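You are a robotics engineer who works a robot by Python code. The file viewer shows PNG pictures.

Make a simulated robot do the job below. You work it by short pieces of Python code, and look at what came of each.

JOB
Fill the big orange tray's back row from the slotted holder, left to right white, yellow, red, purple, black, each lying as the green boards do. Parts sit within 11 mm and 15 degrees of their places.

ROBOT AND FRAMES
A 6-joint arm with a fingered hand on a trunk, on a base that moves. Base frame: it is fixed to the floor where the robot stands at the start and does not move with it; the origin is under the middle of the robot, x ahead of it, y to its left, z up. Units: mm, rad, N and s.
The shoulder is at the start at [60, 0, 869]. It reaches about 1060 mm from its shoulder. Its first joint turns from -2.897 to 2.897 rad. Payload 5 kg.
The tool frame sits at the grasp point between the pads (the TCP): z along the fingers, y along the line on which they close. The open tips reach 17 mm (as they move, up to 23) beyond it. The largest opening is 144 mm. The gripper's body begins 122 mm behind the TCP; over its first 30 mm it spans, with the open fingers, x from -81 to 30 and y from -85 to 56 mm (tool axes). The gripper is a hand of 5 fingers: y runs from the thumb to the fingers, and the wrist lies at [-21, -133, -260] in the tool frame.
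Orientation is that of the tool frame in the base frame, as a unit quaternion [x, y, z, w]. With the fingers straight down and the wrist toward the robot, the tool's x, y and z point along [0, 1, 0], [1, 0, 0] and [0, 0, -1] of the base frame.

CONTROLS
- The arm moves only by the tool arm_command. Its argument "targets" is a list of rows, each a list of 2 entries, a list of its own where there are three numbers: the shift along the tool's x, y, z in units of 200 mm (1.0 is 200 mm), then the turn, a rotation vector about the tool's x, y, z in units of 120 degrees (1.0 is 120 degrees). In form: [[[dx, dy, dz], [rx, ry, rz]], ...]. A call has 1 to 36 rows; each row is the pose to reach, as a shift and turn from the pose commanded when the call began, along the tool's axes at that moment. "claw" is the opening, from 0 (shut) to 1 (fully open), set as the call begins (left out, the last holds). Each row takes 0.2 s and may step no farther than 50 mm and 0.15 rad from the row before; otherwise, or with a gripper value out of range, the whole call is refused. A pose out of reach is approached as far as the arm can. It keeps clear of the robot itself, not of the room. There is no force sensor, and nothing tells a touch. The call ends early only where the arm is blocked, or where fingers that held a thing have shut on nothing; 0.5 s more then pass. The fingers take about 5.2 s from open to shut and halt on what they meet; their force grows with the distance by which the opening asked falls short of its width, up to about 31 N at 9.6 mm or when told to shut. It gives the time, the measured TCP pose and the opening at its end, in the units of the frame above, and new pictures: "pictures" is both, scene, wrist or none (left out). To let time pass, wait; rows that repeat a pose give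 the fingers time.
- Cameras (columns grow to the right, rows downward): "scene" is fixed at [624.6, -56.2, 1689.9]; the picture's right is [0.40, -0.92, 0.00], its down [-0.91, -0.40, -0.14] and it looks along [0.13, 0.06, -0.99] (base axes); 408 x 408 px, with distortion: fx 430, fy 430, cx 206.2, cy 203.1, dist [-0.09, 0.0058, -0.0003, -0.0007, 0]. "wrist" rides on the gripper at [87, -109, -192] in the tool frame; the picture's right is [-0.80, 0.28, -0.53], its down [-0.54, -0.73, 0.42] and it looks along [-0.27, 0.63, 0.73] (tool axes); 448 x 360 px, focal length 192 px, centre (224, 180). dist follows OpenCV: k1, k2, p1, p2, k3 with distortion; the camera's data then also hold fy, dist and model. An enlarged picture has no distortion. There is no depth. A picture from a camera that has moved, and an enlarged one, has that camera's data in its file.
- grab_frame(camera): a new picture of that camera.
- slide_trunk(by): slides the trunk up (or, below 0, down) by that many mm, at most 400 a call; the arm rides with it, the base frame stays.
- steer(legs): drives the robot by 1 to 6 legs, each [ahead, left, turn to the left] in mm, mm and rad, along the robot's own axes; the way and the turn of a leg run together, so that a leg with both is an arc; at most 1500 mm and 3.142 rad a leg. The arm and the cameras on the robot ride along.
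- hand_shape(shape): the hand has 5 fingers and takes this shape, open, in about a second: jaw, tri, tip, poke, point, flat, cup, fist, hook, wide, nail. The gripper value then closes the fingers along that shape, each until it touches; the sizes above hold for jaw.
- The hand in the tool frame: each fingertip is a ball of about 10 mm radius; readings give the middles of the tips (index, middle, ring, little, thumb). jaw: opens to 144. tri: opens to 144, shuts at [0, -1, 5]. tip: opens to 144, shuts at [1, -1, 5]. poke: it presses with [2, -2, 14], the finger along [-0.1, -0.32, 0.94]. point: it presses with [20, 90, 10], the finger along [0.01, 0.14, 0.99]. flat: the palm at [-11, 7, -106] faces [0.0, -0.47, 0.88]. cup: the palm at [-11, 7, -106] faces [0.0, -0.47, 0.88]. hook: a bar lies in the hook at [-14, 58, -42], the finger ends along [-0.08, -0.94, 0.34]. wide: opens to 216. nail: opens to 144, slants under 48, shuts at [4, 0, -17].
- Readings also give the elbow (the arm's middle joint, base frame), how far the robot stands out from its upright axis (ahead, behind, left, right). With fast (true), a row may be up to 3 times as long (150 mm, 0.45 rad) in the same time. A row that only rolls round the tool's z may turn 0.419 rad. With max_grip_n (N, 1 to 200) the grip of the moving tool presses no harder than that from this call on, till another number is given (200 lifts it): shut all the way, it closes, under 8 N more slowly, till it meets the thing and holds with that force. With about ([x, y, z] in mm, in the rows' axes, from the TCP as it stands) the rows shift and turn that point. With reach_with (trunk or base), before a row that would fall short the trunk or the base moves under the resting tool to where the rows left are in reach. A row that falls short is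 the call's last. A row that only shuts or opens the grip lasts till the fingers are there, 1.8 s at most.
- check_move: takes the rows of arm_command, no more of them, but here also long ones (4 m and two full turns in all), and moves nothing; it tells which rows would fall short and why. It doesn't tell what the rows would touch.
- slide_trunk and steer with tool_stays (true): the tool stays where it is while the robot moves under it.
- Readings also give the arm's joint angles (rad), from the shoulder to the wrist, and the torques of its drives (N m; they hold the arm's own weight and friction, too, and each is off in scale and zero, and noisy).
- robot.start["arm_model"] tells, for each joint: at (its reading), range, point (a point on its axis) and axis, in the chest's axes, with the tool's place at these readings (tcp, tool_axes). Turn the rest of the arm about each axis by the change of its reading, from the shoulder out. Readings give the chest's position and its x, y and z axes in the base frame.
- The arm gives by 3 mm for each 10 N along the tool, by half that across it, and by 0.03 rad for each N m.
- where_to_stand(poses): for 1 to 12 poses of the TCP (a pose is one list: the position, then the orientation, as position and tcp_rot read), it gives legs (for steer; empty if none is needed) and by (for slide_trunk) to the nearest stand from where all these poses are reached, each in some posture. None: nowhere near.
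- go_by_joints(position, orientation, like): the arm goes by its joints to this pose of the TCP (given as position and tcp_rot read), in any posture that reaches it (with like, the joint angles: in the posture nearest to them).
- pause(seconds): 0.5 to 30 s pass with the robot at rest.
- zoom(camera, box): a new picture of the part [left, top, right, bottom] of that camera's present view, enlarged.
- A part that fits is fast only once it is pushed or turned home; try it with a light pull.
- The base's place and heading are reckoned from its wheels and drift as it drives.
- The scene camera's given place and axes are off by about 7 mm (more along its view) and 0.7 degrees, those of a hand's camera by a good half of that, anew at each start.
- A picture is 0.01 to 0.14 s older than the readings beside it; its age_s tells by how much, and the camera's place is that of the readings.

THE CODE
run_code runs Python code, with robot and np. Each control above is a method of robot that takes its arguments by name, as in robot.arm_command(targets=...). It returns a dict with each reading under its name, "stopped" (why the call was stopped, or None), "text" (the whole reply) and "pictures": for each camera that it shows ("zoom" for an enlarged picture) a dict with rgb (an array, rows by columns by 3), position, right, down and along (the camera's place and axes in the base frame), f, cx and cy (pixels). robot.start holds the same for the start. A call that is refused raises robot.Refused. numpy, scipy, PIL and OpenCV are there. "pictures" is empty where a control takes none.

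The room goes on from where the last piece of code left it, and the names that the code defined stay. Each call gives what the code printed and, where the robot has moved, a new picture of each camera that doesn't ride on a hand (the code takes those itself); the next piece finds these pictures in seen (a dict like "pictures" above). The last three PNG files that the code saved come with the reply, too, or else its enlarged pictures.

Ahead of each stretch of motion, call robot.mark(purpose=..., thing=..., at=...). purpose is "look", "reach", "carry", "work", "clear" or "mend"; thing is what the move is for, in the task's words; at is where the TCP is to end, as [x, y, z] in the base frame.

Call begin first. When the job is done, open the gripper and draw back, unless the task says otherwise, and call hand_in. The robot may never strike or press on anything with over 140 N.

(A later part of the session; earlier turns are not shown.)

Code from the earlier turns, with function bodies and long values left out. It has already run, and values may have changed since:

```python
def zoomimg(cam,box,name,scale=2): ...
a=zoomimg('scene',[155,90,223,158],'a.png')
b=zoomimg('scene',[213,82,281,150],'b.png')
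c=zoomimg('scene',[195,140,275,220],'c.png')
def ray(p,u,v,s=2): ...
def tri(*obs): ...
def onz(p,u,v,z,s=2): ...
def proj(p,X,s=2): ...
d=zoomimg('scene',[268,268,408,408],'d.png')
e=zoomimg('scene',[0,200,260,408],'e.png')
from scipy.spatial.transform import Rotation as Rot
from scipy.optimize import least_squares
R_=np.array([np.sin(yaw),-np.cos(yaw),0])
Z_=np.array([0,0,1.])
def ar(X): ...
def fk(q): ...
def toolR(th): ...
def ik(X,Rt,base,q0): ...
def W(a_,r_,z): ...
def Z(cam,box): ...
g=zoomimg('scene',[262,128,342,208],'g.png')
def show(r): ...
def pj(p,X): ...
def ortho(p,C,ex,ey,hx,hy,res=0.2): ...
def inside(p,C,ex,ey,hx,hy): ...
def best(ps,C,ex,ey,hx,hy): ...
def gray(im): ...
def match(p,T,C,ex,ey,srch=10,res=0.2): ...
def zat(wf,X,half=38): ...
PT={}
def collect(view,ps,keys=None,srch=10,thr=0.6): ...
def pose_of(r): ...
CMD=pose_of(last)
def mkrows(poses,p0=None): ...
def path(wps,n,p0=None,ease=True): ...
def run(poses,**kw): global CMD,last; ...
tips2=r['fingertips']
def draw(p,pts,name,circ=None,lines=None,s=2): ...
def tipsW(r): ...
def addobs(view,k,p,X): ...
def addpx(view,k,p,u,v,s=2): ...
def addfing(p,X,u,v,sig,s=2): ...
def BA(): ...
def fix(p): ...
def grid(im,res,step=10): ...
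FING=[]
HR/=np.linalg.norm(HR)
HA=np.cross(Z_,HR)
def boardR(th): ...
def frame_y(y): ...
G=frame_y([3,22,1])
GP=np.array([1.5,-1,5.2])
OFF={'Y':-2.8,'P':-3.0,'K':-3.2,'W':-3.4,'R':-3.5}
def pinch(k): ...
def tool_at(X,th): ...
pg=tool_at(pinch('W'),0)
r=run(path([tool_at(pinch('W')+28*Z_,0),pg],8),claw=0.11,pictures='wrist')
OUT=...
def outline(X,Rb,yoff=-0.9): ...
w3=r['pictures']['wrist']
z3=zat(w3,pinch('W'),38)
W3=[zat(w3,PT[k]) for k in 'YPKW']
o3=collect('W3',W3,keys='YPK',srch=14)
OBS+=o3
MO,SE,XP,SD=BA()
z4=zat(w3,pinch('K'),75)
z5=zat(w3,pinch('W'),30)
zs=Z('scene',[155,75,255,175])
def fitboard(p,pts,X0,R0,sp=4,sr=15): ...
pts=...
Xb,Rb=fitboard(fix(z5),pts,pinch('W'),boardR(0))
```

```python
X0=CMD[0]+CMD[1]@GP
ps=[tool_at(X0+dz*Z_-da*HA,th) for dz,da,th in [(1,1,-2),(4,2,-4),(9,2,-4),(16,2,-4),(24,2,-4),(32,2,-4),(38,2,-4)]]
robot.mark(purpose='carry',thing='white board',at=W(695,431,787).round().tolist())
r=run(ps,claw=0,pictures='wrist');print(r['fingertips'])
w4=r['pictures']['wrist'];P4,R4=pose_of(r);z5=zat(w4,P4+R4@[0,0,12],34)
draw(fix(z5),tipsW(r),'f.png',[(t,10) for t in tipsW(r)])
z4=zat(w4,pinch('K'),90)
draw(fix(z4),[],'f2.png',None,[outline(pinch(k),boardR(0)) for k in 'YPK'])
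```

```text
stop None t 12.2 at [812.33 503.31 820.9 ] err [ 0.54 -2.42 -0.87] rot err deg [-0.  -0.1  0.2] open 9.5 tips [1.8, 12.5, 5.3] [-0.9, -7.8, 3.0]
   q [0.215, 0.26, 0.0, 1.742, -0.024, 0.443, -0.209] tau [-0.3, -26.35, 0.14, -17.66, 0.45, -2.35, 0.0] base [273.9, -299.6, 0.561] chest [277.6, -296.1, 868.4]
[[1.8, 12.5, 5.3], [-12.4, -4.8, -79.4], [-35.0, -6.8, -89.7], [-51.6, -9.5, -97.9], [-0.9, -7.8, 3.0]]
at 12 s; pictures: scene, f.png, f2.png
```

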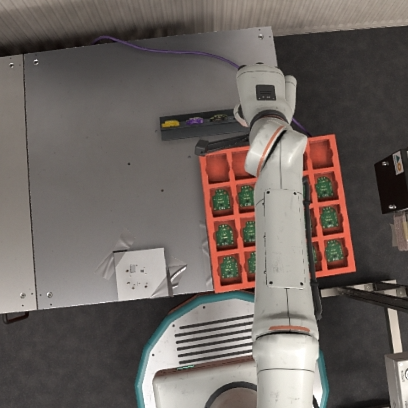

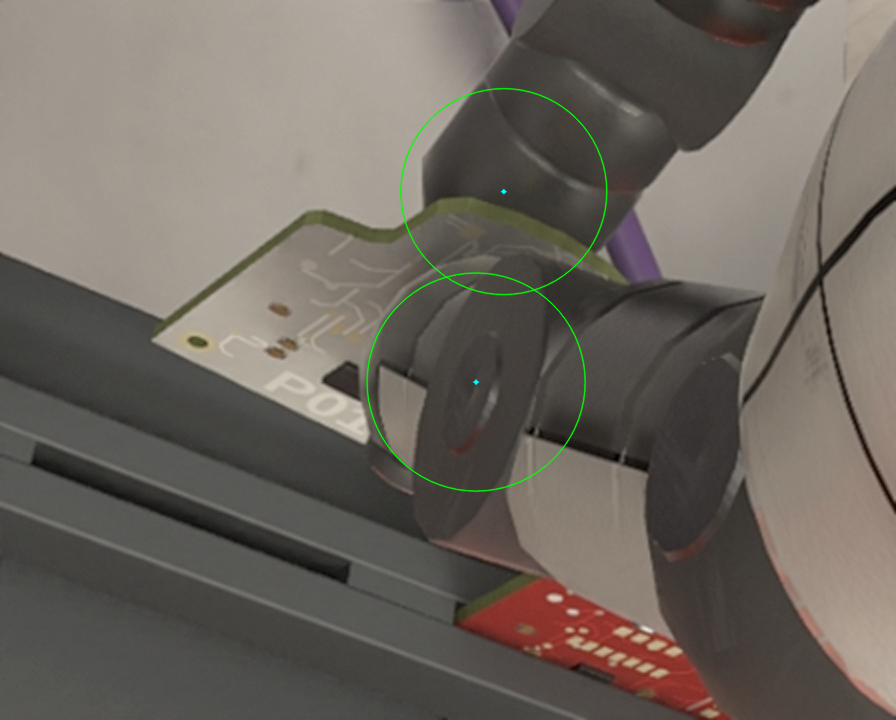

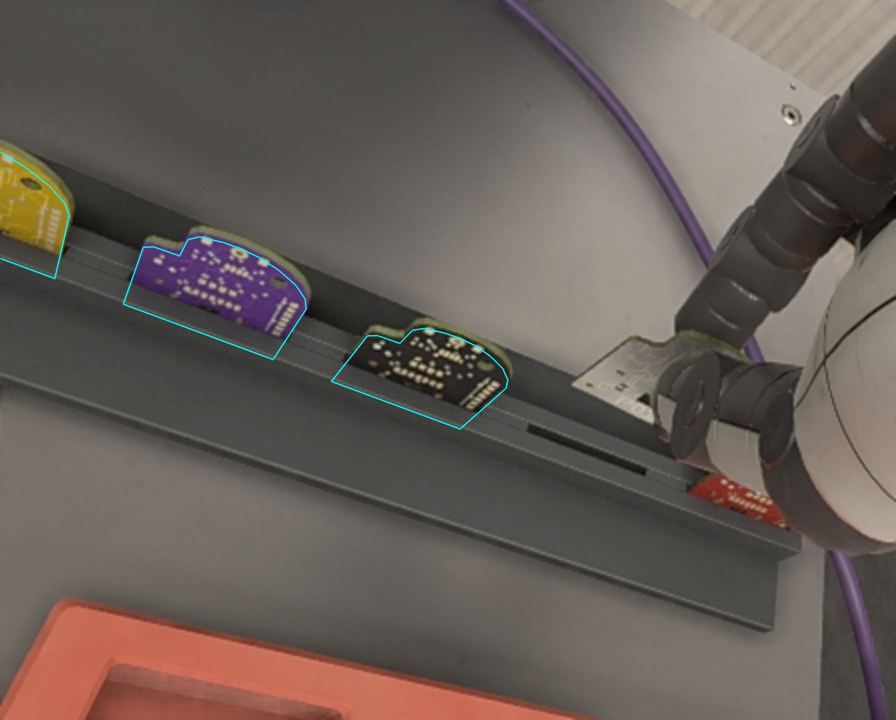

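```python
OUT=np.array([[-18.9,-38.3],[18.9,-38.3],[18.9,-6],[17.5,-1.5],[14,3],[9,6.5],[4,8.5],[0,9],[-4,8.7],[-9,7.3],[-10.9,4.6],[-11.3,-2.9],[-13.2,-4.8],[-17.5,-5.2],[-18.9,-6.5],[-18.9,-38.3]])
F=dict(BL=(-18.9,-38.3),ringL=(-15.4,-34.4),ringR=(15.5,-34.4),ringT=(0.1,4.95),c1=(-12.8,-21.6),c2=(-8.75,-26.7),c3=(-8.8,-29.0),dot=(-14.9,-12.7),padL=(-7.1,4.7),TL=(-18.9,-6.5),top=(-9,7.3))
def fithand(p,r,px):
    P,Rt=pose_of(r);ti,tt=np.array(r['fingertips'][0]),np.array(r['fingertips'][4]);mid=(ti+tt)/2
    def mk(x): return x[:3],Rot.from_rotvec(np.radians(x[3:])).as_matrix()
    def f(x):
        X,Rb=mk(x);res=[]
        for k,uv in px.items():
            u,v=F[k];res+=list((((pj(p,P+Rt@(X+Rb@np.array([-u,-1.3 if k[0]=='c' else -0.9,-v])))+.5)*2-.5)-uv)/(4 if k in('TL','top') else 2))
        return np.r_[res,(X-[1.5,1.5,4.5])/4,(Rb[:,1]@(X-mid)-0.7)/1.0]
    o=least_squares(f,np.r_[mid,0,0,0]);print('in hand',o.x,'sd',np.sqrt(np.diag(np.linalg.inv(o.jac.T@o.jac))),'res',o.fun)
    X,Rb=mk(o.x);print('bottom mid in tool',X+Rb@[0,0,38.3],'tips in board',Rb.T@(ti-X),Rb.T@(tt-X))
    draw(p,tipsW(r),'f.png',None,[outline(P+Rt@X,Rt@Rb)])
    return X,Rb
r4=r
HX,HRb=fithand(fix(z5),r4,dict(BL=(153,340),ringL=(197,342),c1=(280,309),c2=(287,344),c3=(275,352),dot=(308,266),padL=(472,232),TL=(306,222)))
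W4=[zat(w4,PT[k]) for k in 'YPK'];OBS+=collect('W4',W4,keys='YPK',srch=14)
```

```text
in hand [-0.82  3.86  3.54  5.42 -0.16 -4.29] sd [0.56 0.77 1.38 0.46 0.39 1.31] res [-1.49 -0.29  0.12 -0.74 -0.22  0.64  0.95  0.57  1.14  0.38 -0.32 -0.6
  0.01  0.06 -0.45  0.14 -0.58  0.59 -0.24  0.65]
bottom mid in tool [-1.07  0.25 41.67] tips in board [1.97 8.94 0.92] [  0.8  -11.63   0.56]
W4 Y [-0.   10.93  7.  ] 0.86 | W4 P [0.   9.16 6.53] 0.92 | W4 K [0.   7.7  5.88] 0.92 |
at 12 s; pictures: f.png
```

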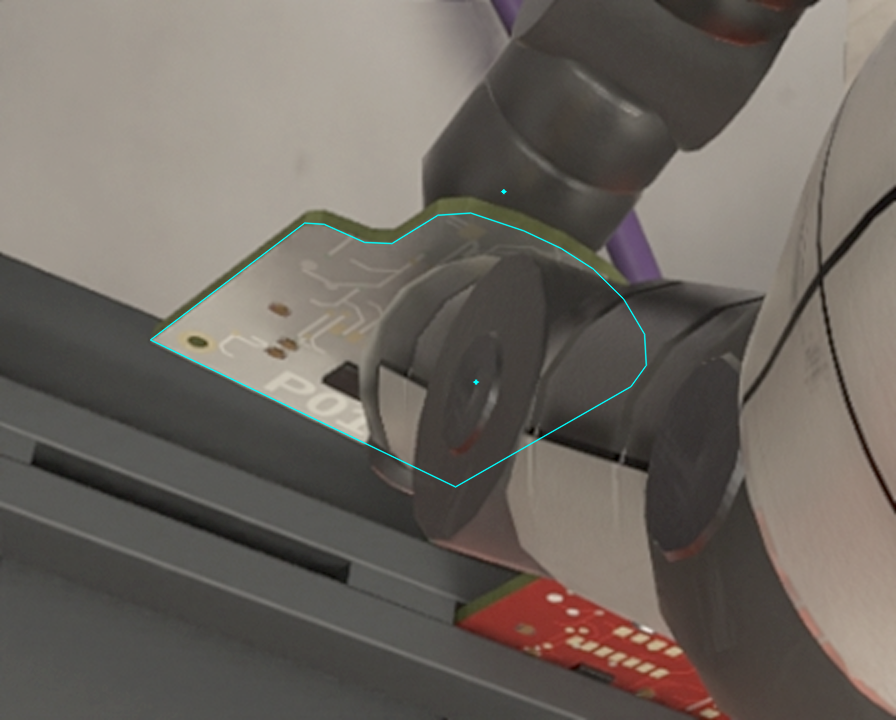

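```python
def pocketFront(i):
    p0=(XP['p1FL']+XP['p2FL']+XP['p3FL'])/3;st_=(XP['p5BL']-XP['p1BL'])/4
    return p0+(i-1)*st_+23.6*R_
def floorz(): return XP['C1'][2]-1.8
def tool_for(Bm,th):
    Rb=boardR(th);Rt=Rb@HRb.T;return Bm-Rb@[0,0,38.3]-Rt@HX,Rt
def bottom_now(pose): return pose[0]+pose[1]@(HX+HRb@[0,0,38.3])
def pocketline(i,dz=0):
    p=pocketFront(i)+dz*Z_;return [p-23.6*R_,p+23.6*R_,p+23.6*R_+64.5*HA,p-23.6*R_+64.5*HA,p-23.6*R_]
TH=33
B0=bottom_now(CMD);B1=pocketFront(0)+9*HA+5*Z_;print(ar(B0),ar(B1))
wps=[tool_for(B0-40*HA-14*HR+8*Z_,9),tool_for(B1+14*HA+8*HR+12*Z_,TH-3),tool_for(B1,TH)]
ps=path(wps,14)
print(robot.check_move(targets=mkrows(ps))['text'])
robot.mark(purpose='carry',thing='white board',at=(wps[-1][0]-24*Z_).round().tolist())
r=run(ps,pictures='wrist');r5=r;w5=r['pictures']['wrist'];P5,R5=pose_of(r)
z6=zat(w5,B1+20*HA,40)
draw(fix(z6),tipsW(r),'f.png',None,[outline(P5+R5@HX,R5@HRb),pocketline(0)])
draw(fix(w5),[XP[k] for k in XP],'w.png')
```

```text
[816.63 506.97 780.39] [680.22 430.36 771.78]
every row is in reach
fingertips at the last pose, as now bent (base frame): [[828.0, 5.0, 798.0], [854.0, 5.0, 883.0], [867.0, -14.0, 893.0], [876.0, -28.0, 902.0], [813.0, -5.0, 810.0]]
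stop stopped in row 14: the held thing left the tool; the commanded pose is now the measured one t 15.3 at [697.56 430.87 809.3 ] err [-1.82  1.02  0.51] rot err deg [0.24 0.34 0.09] open 0.0 tips [2.0, 10.9, 6.5] [0.0, -9.1, 5.1]
   q [0.094, 0.347, 0.0, 1.529, -0.401, 1.3, -0.333] tau [-1.24, -27.75, 0.46, -16.0, -0.08, -0.56, 0.03] base [273.9, -299.6, 0.561] chest [277.6, -296.0, 868.4]
at 15 s; pictures: scene, f.png, w.png
```

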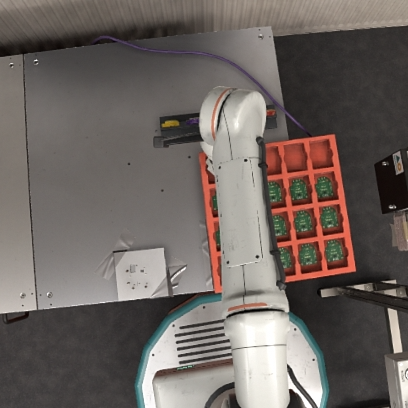

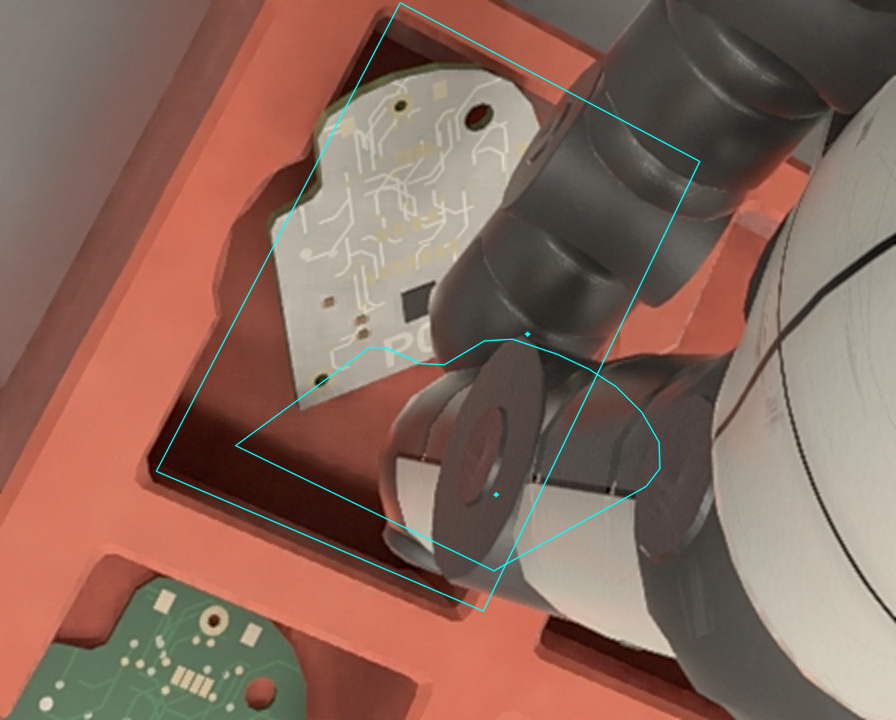

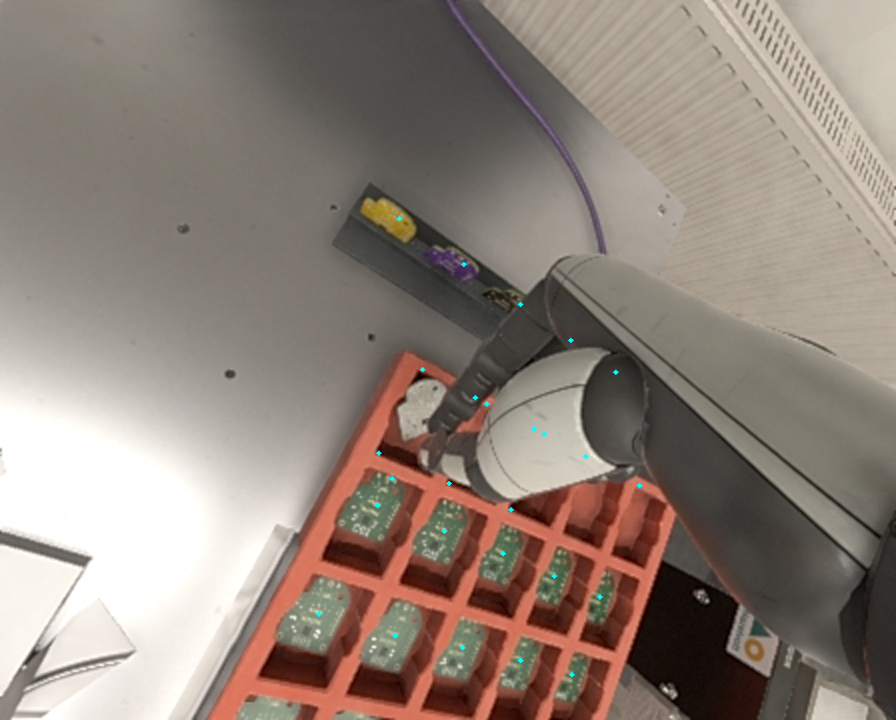

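```python
w5=robot.grab_frame(camera='wrist')['pictures']['wrist']
ks=['C1','C1t','C2','C3','C4','C5','B1','B2','B3','B4','B5','Y','P']
W5=[zat(w5,PT[k]) for k in ks];OBS+=collect('W5',W5,keys=ks,srch=14,thr=0.75)
FING=[FING[0],FING[1],FING[3]]
MO,SE,XP,SD=BA()
for k in ['W','C1','p1BL','p1FL']: print(k,ar(XP[k]),SD[k])
z6=zat(w5,B1+25*HA-10*Z_,38)
draw(fix(z6),tipsW(r5),'f.png',[(t,10) for t in tipsW(r5)],[pocketline(0)])
```

```text
W5 C1 [ 2.19 -1.17  0.  ] 0.91 | W5 C1t [ 1.75 -1.01  0.  ] 0.96 | W5 C2 [ 1.74 -2.51  0.  ] 0.89 | W5 C3 [ 1.35 -4.19  0.  ] 0.87 | W5 C4 [ 0.96 -6.07  0.  ] 0.82 | W5 C5 [ 0.67 -8.28  0.  ] 0.76 | W5 B1 [ 3.51 -1.81  0.  ] 0.87 | W5 B2 [ 3.29 -3.15  0.  ] 0.85 | W5 B3 [ 2.98 -4.68  0.  ] 0.85 | W5 B4 [ 2.67 -6.49  0.  ] 0.82 | W5 B5 [ 2.41 -8.65  0.  ] 0.73 | W5 Y [ 0.    6.59 -0.86] 0.89 | W5 P [-0.    6.2  -2.28] 0.94 | 
cost 17.959030127717995 288 max 2.552357719699364 mount [-1.26  0.88 -6.38 -3.68 11.12  0.11] [0.88 1.18 2.28 1.9  1.51 2.11] fing [ 0.03  0.57  0.38  0.52 -0.55 -1.53]
S [  4.44   3.45   2.62  -4.37   4.13 -12.02]
W0 [ 2.86  0.55  0.09 -0.13  0.31 -8.25]
W1 [-0.14  0.14  0.18  0.71 -0.48  1.44]
W2 [ 0.21 -0.41  0.18 -0.47 -0.37 -0.68]
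W3 [-0.66  0.67 -0.09  0.81  0.76 -0.19]
W4 [-0.14  0.16 -0.39  0.18  0.44 -0.07]
W5 [ 1.01 -0.63  0.01 -1.7  -0.57  0.44]
W [810.6  507.53 778.81] [1.48 1.1  2.18]
C1 [633.94 426.99 752.  ] [1.41 1.12 2.16]
p1BL [734.24 408.06 770.  ] [1.45 1.19 2.28]
p1FL [669.75 405.66 770.  ] [1.44 1.18 2.28]
at 15 s; pictures: f.png
```

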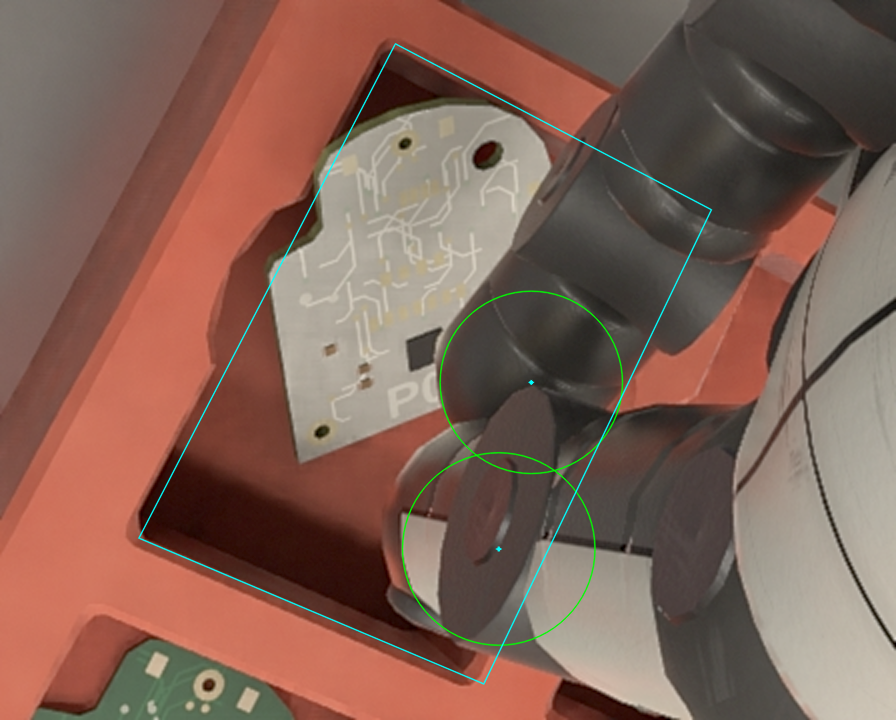

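```python
F.update(big=(10.5,-1.0),padR=(5.6,5.4),cTL=(-2.75,-24.6),cBL=(-2.8,-29.6))
def fitworld(p,px,X0,R0):
    def mk(x): return X0+x[:3],R0@Rot.from_rotvec(np.radians(x[3:])).as_matrix()
    def f(x):
        X,Rb=mk(x);res=[]
        for k,uv in px.items():
            u,v=F[k];res+=list((((pj(p,X+Rb@np.array([-u,-1.3 if k[0]=='c' else -0.9,-v]))+.5)*2-.5)-uv)/(4 if k in('TL','top') else 2))
        return np.r_[res,x[:3]/40]
    o=least_squares(f,np.zeros(6));X,Rb=mk(o.x)
    print('cost',o.cost,'sd',np.sqrt(np.diag(np.linalg.inv(o.jac.T@o.jac))));print('normal',ar(-Rb[:,1]),'up',ar(-Rb[:,2]))
    return X,Rb
px=dict(BL=(301,462),ringL=(322,431),c1=(330,350),c2=(364,369),c3=(366,383),dot=(306,300),padL=(349,165),padR=(446,127),ringT=(405,144),big=(487,155),cTL=(405,339),cBL=(410,371),TL=(271,278))
for th in (50,90,110):
    Xb,Rb=fitworld(fix(z6),px,W(720,425,760),Rot.from_euler('z',30,degrees=True).as_matrix()@boardR(th))
Xb,Rb=fitworld(fix(z6),px,W(720,425,760),Rot.from_euler('z',30,degrees=True).as_matrix()@boardR(50))
def pk_(X,i=0):
    d=X-pocketFront(i);return np.array([d@HA,d@HR,X[2]-floorz()])
for uv,X in zip(OUT,outline(Xb,Rb,0)): print(uv,pk_(X))
draw(fix(z6),[],'f.png',None,[pocketline(0),pocketline(0,-19.8),outline(Xb,Rb)])
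```

```text
cost 3.1939737565148194 sd [0.56 0.57 2.39 0.78 0.45 0.95]
normal [-0.36  0.36  0.86] up [ 0.62 -0.6   0.51]
cost 3.1939737565115407 sd [0.56 0.57 2.39 0.76 0.42 0.98]
normal [-0.36  0.36  0.86] up [ 0.62 -0.6   0.51]
cost 67.76371287652444 sd [0.51 0.51 2.17 0.93 0.27 1.02]
normal [ 0.29 -0.79  0.54] up [ 0.69 -0.23 -0.69]
cost 3.1939737565148194 sd [0.56 0.57 2.39 0.78 0.45 0.95]
normal [-0.36  0.36  0.86] up [ 0.62 -0.6   0.51]
[-18.9 -38.3] [14.13 -4.01 -0.39]
[ 18.9 -38.3] [41.44 22.12 -0.53]
[18.9 -6. ] [60.74  2.05 15.84]
[17.5 -1.5] [62.41 -1.72 18.12]
[14.  3.] [62.57 -6.93 20.42]
[9.  6.5] [ 61.05 -12.57  22.21]
[4.  8.5] [ 58.63 -17.27  23.24]
[0. 9.] [ 56.04 -20.34  23.51]
[-4.   8.7] [ 52.97 -22.92  23.37]
[-9.   7.3] [ 48.53 -25.51  22.68]
[-10.9   4.6] [ 45.54 -25.14  21.32]
[-11.3  -2.9] [ 40.77 -20.76  17.52]
[-13.2  -4.8] [ 38.26 -20.89  16.56]
[-17.5  -5.2] [ 34.92 -23.62  16.38]
[-18.9  -6.5] [ 33.13 -23.78  15.72]
[-18.9 -38.3] [14.13 -4.01 -0.39]
at 15 s; pictures: f.png
```

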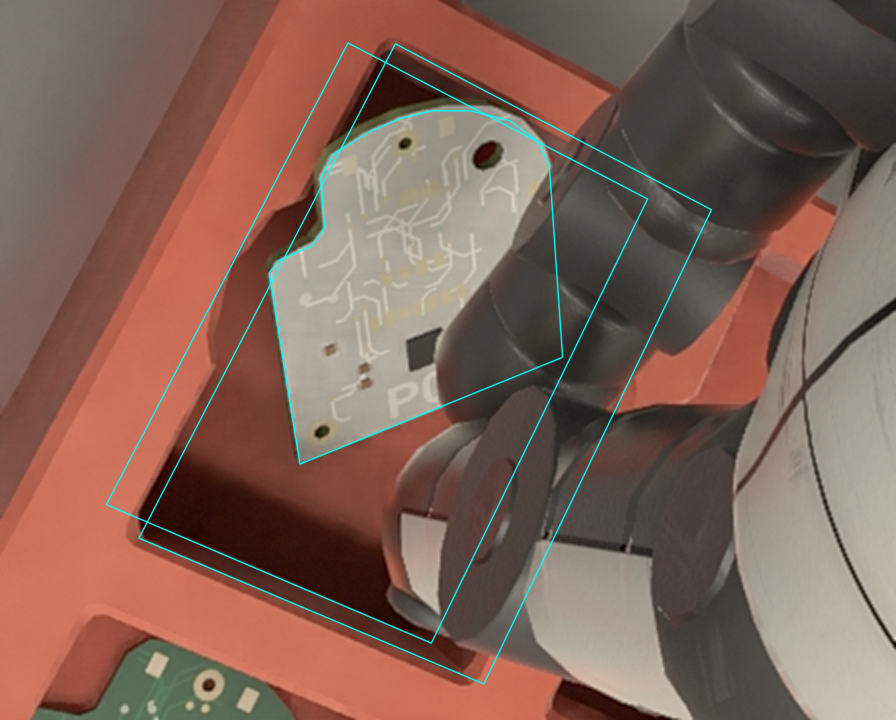

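```python
def PK(s_,t_,z_,i=0):
    X=pocketFront(i)+s_*HA+t_*HR;X[2]=floorz()+z_;return X
robot.mark(purpose='mend',thing='white board',at=PK(21,2,18).round().tolist())
r=robot.hand_shape(shape='poke');show(r);CMD=pose_of(r)
TIP=np.array([3,1.2,4.6])
def pokeR(yawdeg,th=4,roll=7):
    return Rot.from_rotvec(HA*np.radians(roll)).as_matrix()@Rot.from_euler('z',yawdeg,degrees=True).as_matrix()@boardR(th)
def poke_at(X,yawdeg): Rt=pokeR(yawdeg);return X-Rt@TIP,Rt
base=(277.6,-296,0.562,1.2)
for y_ in (15,0,-15):
    print(ar(pokeR(y_)@[.1,.32,-.94]),ik(*poke_at(PK(18,0,14),y_),base,r['joint angles']))
```

```text
stopped None
time 16.9
position [819.6, -3.0, 809.7]
tcp_rot [0.52, 0.82, -0.21, -0.114]
opening 0.0
fingertips [[1.8, 8.6, 7.0], [-12.2, -6.0, -60.8], [-35.3, -10.3, -75.1], [-53.7, -12.4, -81.4], [14.8, -1.0, -51.7]]
joint angles [0.093, 0.344, 0.0, 1.532, -0.401, 1.297, -0.332]
joint torques [-0.62, -26.88, 0.28, -16.15, 0.04, -0.67, -0.03]
robot x, y, heading [274.0, -299.6, 0.561]
chest position [277.6, -296.0, 868.4]
[ 0.35 -0.07  0.93] (array([ 0.27,  0.13,  0.  ,  2.  ,  0.49,  0.7 , -1.12]), np.float64(7.78316384069094e-13))
[0.38 0.02 0.92] (array([ 0.21,  0.09,  0.  ,  2.05,  0.28,  0.57, -0.6 ]), np.float64(9.545767482656223e-14))
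[0.39 0.13 0.91] (array([ 0.14,  0.06,  0.  ,  2.06, -0.1 ,  0.53,  0.04]), np.float64(1.290043970038726e-13))
at 17 s; pictures: scene
```

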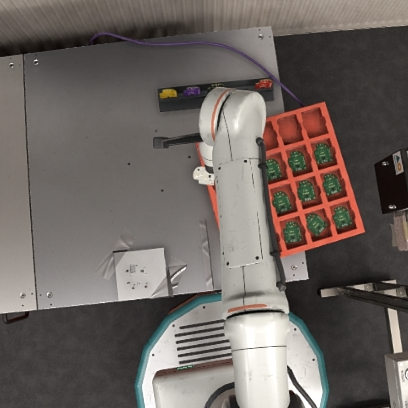

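```python
r6=r;print(r['text'])
w6=robot.grab_frame(camera='wrist')['pictures']['wrist']
draw(fix(w6),[],'w.png')
s6=Z('scene',[145,60,375,290]);draw(s6,[],'s.png',s=3)
z7=Z('wrist',[140,150,300,278]);draw(fix(z7),tipsW(r),'f.png')
```

```text
time: 16.9
position: [819.6, -3.0, 809.7]
tcp_rot: [0.52, 0.82, -0.21, -0.114]
opening: 0.0
shape: poke
fingertips: [[1.8, 8.6, 7.0], [-12.2, -6.0, -60.8], [-35.3, -10.3, -75.1], [-53.7, -12.4, -81.4], [14.8, -1.0, -51.7]]
joint angles: [0.093, 0.344, 0.0, 1.532, -0.401, 1.297, -0.332]
joint torques: [-0.62, -26.88, 0.28, -16.15, 0.04, -0.67, -0.03]
elbow: [468.4, -195.6, 1189.0]
trunk travel left (down, up): [-278.0, 312.0]
robot x, y, heading: [274.0, -299.6, 0.561]
stands out: [727.0, 319.0, 319.0, 319.0]
chest position: [277.6, -296.0, 868.4]
chest axes: [[0.8462, 0.5329, -0.0011], [-0.5329, 0.8462, -0.0003], [0.0008, 0.0008, 1.0]]
at 17 s; pictures: w.png, s.png, f.png
```

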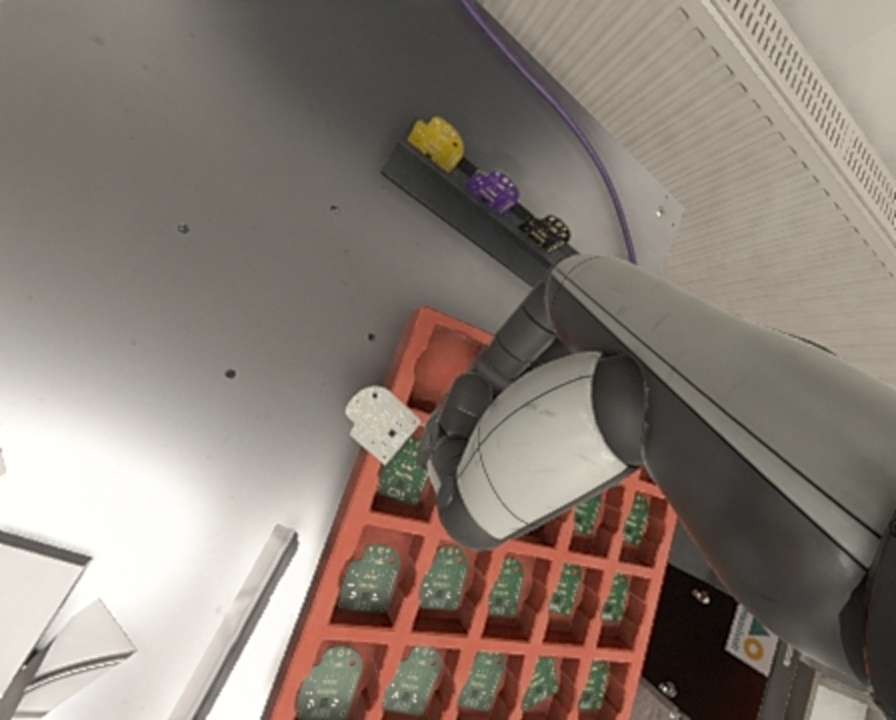

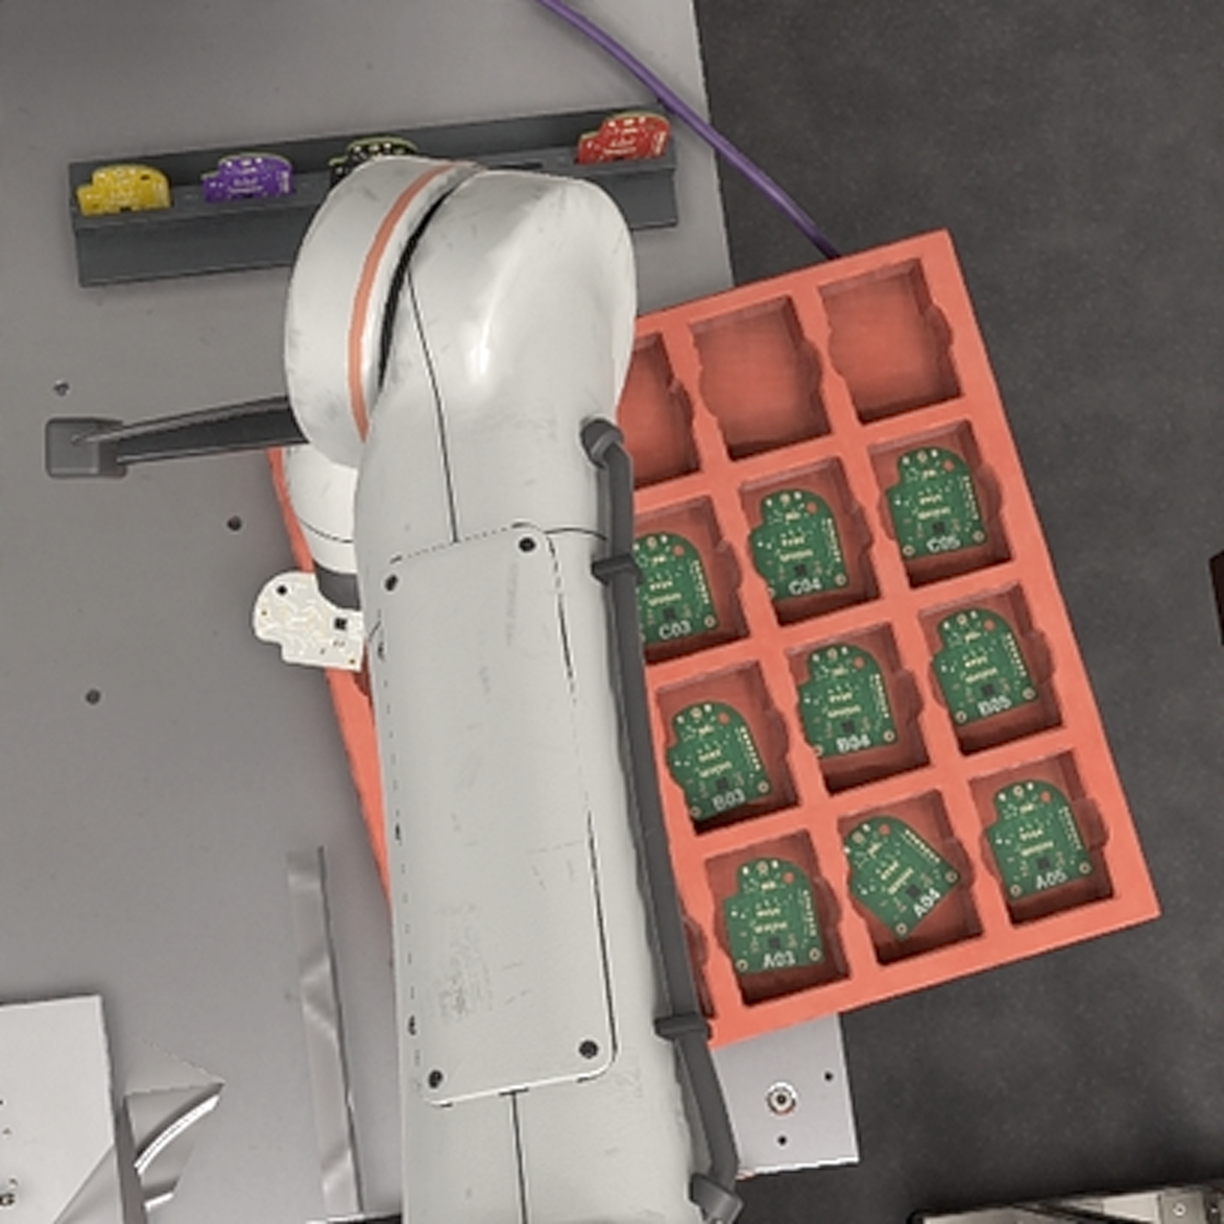

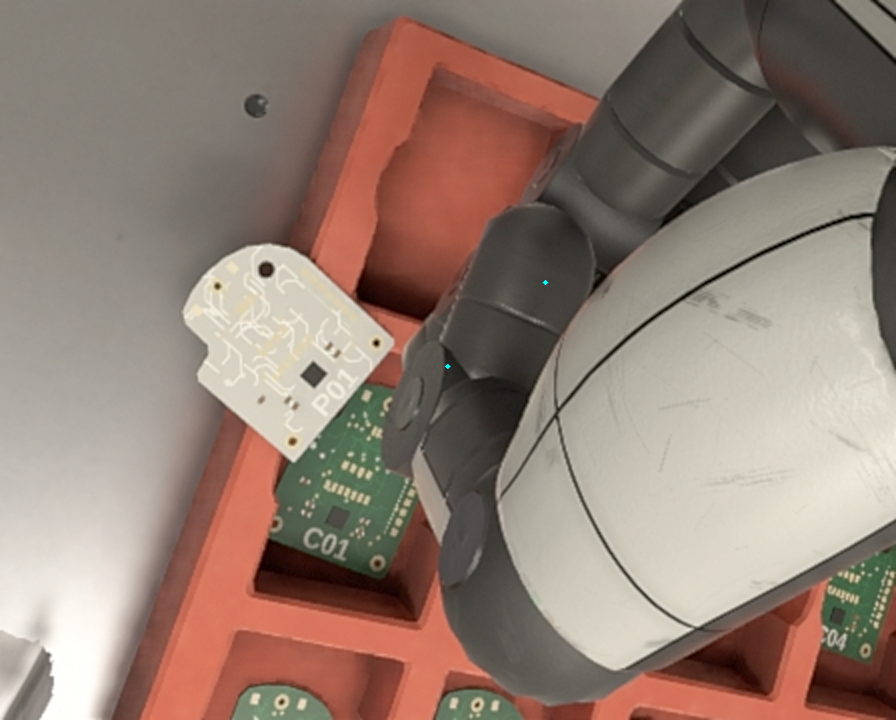

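```python
RIM=770.0;FLOOR=floorz()
z8=zat(w6,onz(fix(z7),290,345,RIM+1.8),30);draw(z8,[],'f.png')
sa=Z('scene',[280,188,348,256]);draw(sa,[],'s.png')
zh=Z('wrist',[190,50,295,135]);draw(zh,[],'w.png')
fs=fix(s6)
print('now BR',ar(onz(fs,946,229,RIM,3)),'FR',ar(onz(fs,1161,915,RIM,3)),'BL',ar(onz(fix(z7),400,17,RIM)))
print('was BR',ar(onz(fix(g),739,67,RIM)),'FR',ar(onz(fix(d),491,20,RIM)),'BL',ar(onz(fix(c),42,131,RIM)),'FL',ar(onz(fix(e),677,434,RIM)))
print('table edge',ar(onz(fs,694,0,741,3)),ar(onz(fs,733,285,741,3)),ar(onz(fs,858,1163,741,3)))
print('screw',[ (ar(x[0]),x[1]) for x in [tri((fix(a),412,803),(fix(z7),256,105))]])
print('holder now',ar(onz(fs,80,283,743,3)),ar(onz(fs,677,222,743,3)),'was',ar(onz(fix(a),85,606,743)),ar(onz(fix(b),763,550,743)))
```

```text
now BR [819.28 693.93 770.  ] FR [515.96 726.7  770.  ] BL [776.81 390.23 770.  ]
was BR [740.66 701.69 770.  ] FR [436.27 690.38 770.  ] BL [743.07 395.7  770.  ] FL [437.74 384.2  770.  ]
table edge [951.5  611.86 741.  ] [817.75 606.04 741.  ] [433.22 591.33 741.  ]
screw [(array([744.59, 372.59, 737.59]), [0.4, 0.4])]
holder now [860.99 320.99 743.  ] [849.33 586.07 743.  ] was [791.09 316.54 743.  ] [781.65 581.8  743.  ]
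at 17 s; pictures: f.png, s.png, w.png
```

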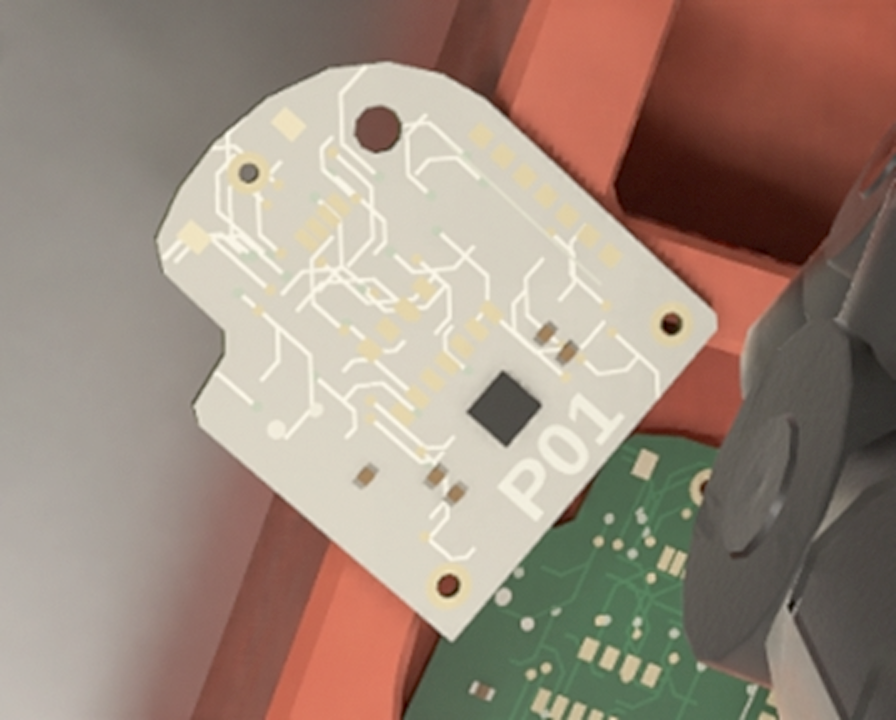

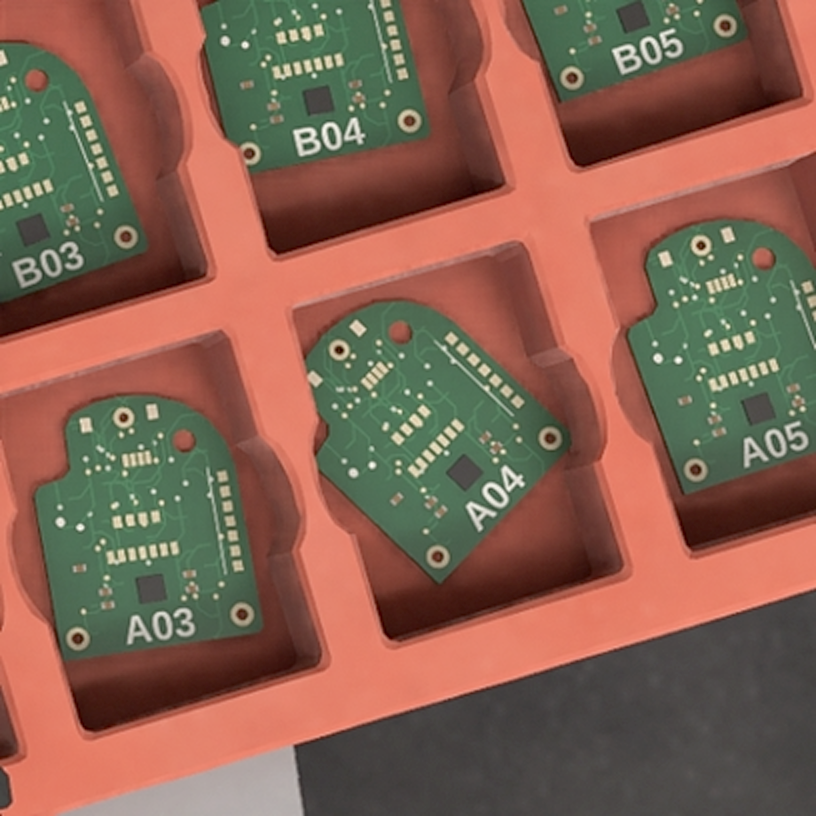

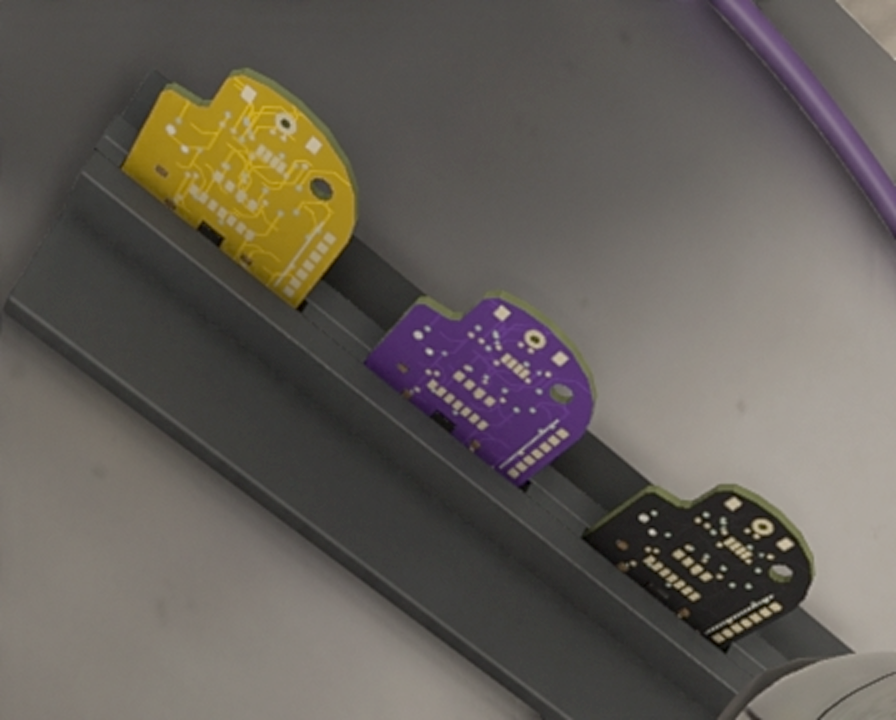

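```python
px=dict(BL=(452,643),ringL=(448,585),ringR=(672,323),c1=(366,475),c2=(436,475),c3=(456,493),dot=(277,429),padL=(194,237),padR=(288,123),ringT=(248,173),big=(378,129),cTL=(467,411),cBL=(506,446))
Xb,Rb=fitworld(fix(z8),px,W(700,400,771),Rot.from_euler('z',75,degrees=True).as_matrix()@boardR(90));print(ar(Xb))
for k in ('ringT','ringL','ringR'):
    PT['w'+k]=onz(fix(z8),*px[k],RIM+1.8);addpx('W6','w'+k,z8,*px[k]);print(k,ar(PT['w'+k]))
sw=Z('scene',[170,142,238,210]);draw(fix(sw),[PT['w'+k] for k in ('ringT','ringL','ringR')],'s.png')
up=PT['wringT']-(PT['wringL']+PT['wringR'])/2;print(np.linalg.norm(up));up/=np.linalg.norm(up)
Cw=PT['wringT']-19.6*up-0.9*Z_;print(ar(Cw),ar(up),np.degrees(np.arctan2(-up@HR,up@HA)))
def downR(y): 
    y=np.array(y,float);y[2]=0;y/=np.linalg.norm(y);return np.column_stack([np.cross(y,-Z_),y,-Z_])
for dz in (5,50,100): print(ik(Cw+dz*Z_,downR(up),base,r['joint angles']))
print(r5['fingertips'])
P0,R0=CMD
ps=path([(P0+35*Z_,R0@Rot.from_euler('x',-6,degrees=True).as_matrix()),(Cw+105*Z_,downR(up))],17)
print(robot.check_move(targets=mkrows(ps))['text'])
```

```text
cost 2.0839312417588287 sd [0.17 0.33 1.73 1.38 0.19 1.14]
normal [-0.02  0.02  1.  ] up [ 0.28 -0.96  0.02]
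[694.65 383.49 772.94]
ringT [696.07 379.15 771.8 ]
ringL [670.09 412.48 771.8 ]
ringR [699.94 421.33 771.8 ]
39.33667740375214
[690.56 397.96 770.9 ] [ 0.28 -0.96  0.  ] 75.49159667546094
(array([ 0.26,  0.37,  0.  ,  1.66,  0.31,  1.4 , -2.24]), np.float64(2.0419304385153062e-13))
(array([ 0.26,  0.33,  0.  ,  1.61,  0.25,  1.5 , -2.2 ]), np.float64(2.3199939482829473e-13))
(array([ 0.26,  0.3 ,  0.  ,  1.52,  0.18,  1.61, -2.18]), np.float64(1.8766654516148723e-13))
[[2.0, 10.9, 6.5], [-12.9, -6.1, -67.0], [-35.7, -10.1, -78.8], [-50.8, -11.7, -86.7], [0.0, -9.1, 5.1]]
every row is in reach
fingertips at the last pose, as now bent (base frame): [[793.0, 30.0, 867.0], [812.0, 20.0, 935.0], [834.0, 21.0, 949.0], [852.0, 25.0, 955.0], [783.0, 17.0, 926.0]]
at 17 s; pictures: scene, s.png
```

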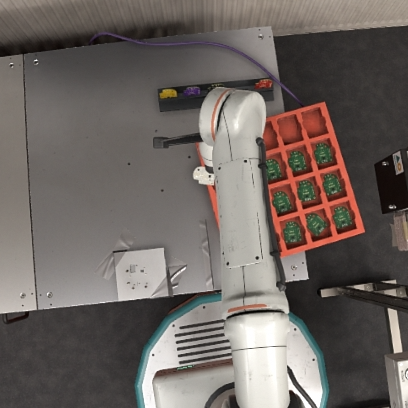

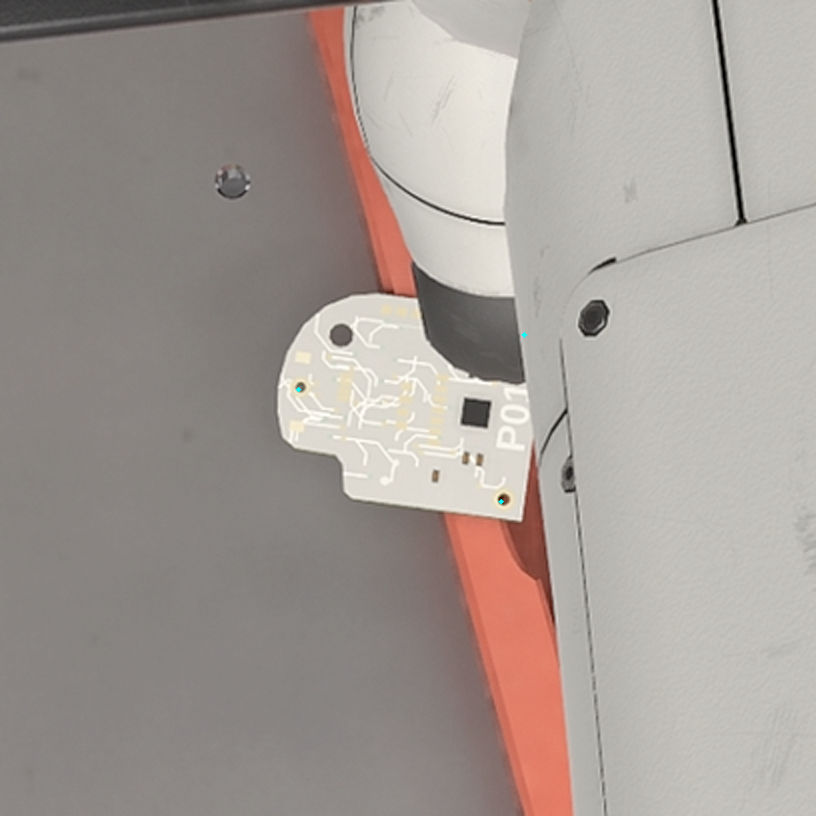

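```python
addpx('S','wringT',sw,300,387);addpx('S','wringL',sw,503,499)
robot.mark(purpose='mend',thing='white board',at=(Cw+5*Z_).round().tolist())
r=run(ps)
assert r['stopped'] is None and r['position'][2]>865
r=robot.hand_shape(shape='tri');show(r);r7=r
w7=robot.grab_frame(camera='wrist')['pictures']['wrist']
draw(fix(w7),[],'w.png')
z9=zat(w7,Cw,38);draw(fix(z9),[PT['w'+k] for k in ('ringT','ringL','ringR')],'f.png')
```

```text
Traceback (most recent call last):
  File "code30", line 4, in <module>
    r=run(ps)
  File "code13", line 19, in run
    r=robot.arm_command(targets=mkrows(poses),**kw);last=r
Refused: row 11 steps farther than a row can; nothing moved
at 17 s; pictures: scene
```

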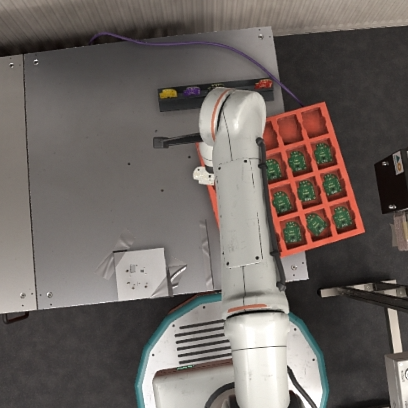

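```python
_path=path
def path(wps,n,p0=None,ease=True):
    while True:
        ps=_path(wps,n,p0,ease);q=[p0 or CMD]+ps
        if max(max(np.linalg.norm(x[0]-y[0])/45,Rot.from_matrix(x[1].T@y[1]).magnitude()/.14) for x,y in zip(q,q[1:]))<1: return ps
        n+=1
ps=path([(P0+35*Z_,R0@Rot.from_euler('x',-6,degrees=True).as_matrix()),(Cw+105*Z_,downR(up))],17)
robot.mark(purpose='mend',thing='white board',at=(Cw+5*Z_).round().tolist())
r=run(ps)
assert r['stopped'] is None and r['position'][2]>865
r=robot.hand_shape(shape='tri');show(r);r7=r
w7=robot.grab_frame(camera='wrist')['pictures']['wrist']
draw(fix(w7),[],'w.png')
z9=zat(w7,Cw,38);draw(fix(z9),[PT['w'+k] for k in ('ringT','ringL','ringR')],'f.png')
```

```text
stop None t 21.6 at [691.07 397.45 873.4 ] err [ 0.51 -0.51 -2.5 ] rot err deg [ 0.11  0.02 -0.32] open 0.0 tips [3.1, 0.5, 4.2] [7.7, -3.8, -58.5]
   q [0.258, 0.298, 0.0, 1.515, 0.18, 1.62, -2.175] tau [-0.93, -25.46, 0.29, -15.98, 2.16, 1.24, 0.07] base [273.9, -299.6, 0.561] chest [277.5, -296.1, 868.4]
stopped None
time 22.5
position [796.8, 22.2, 873.2]
tcp_rot [-0.133, 0.991, -0.001, -0.001]
opening 133.4
fingertips [[7.9, 74.9, 7.4], [-13.9, 78.5, 6.0], [-34.7, -9.6, -77.8], [-51.2, -11.9, -86.3], [0.6, -75.4, 3.7]]
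joint angles [0.258, 0.298, 0.0, 1.515, 0.178, 1.621, -2.173]
joint torques [-0.82, -26.44, 0.43, -15.71, 2.51, 1.25, 0.01]
robot x, y, heading [273.9, -299.6, 0.561]
chest position [277.5, -296.1, 868.4]
at 24 s; pictures: scene, w.png, f.png
```

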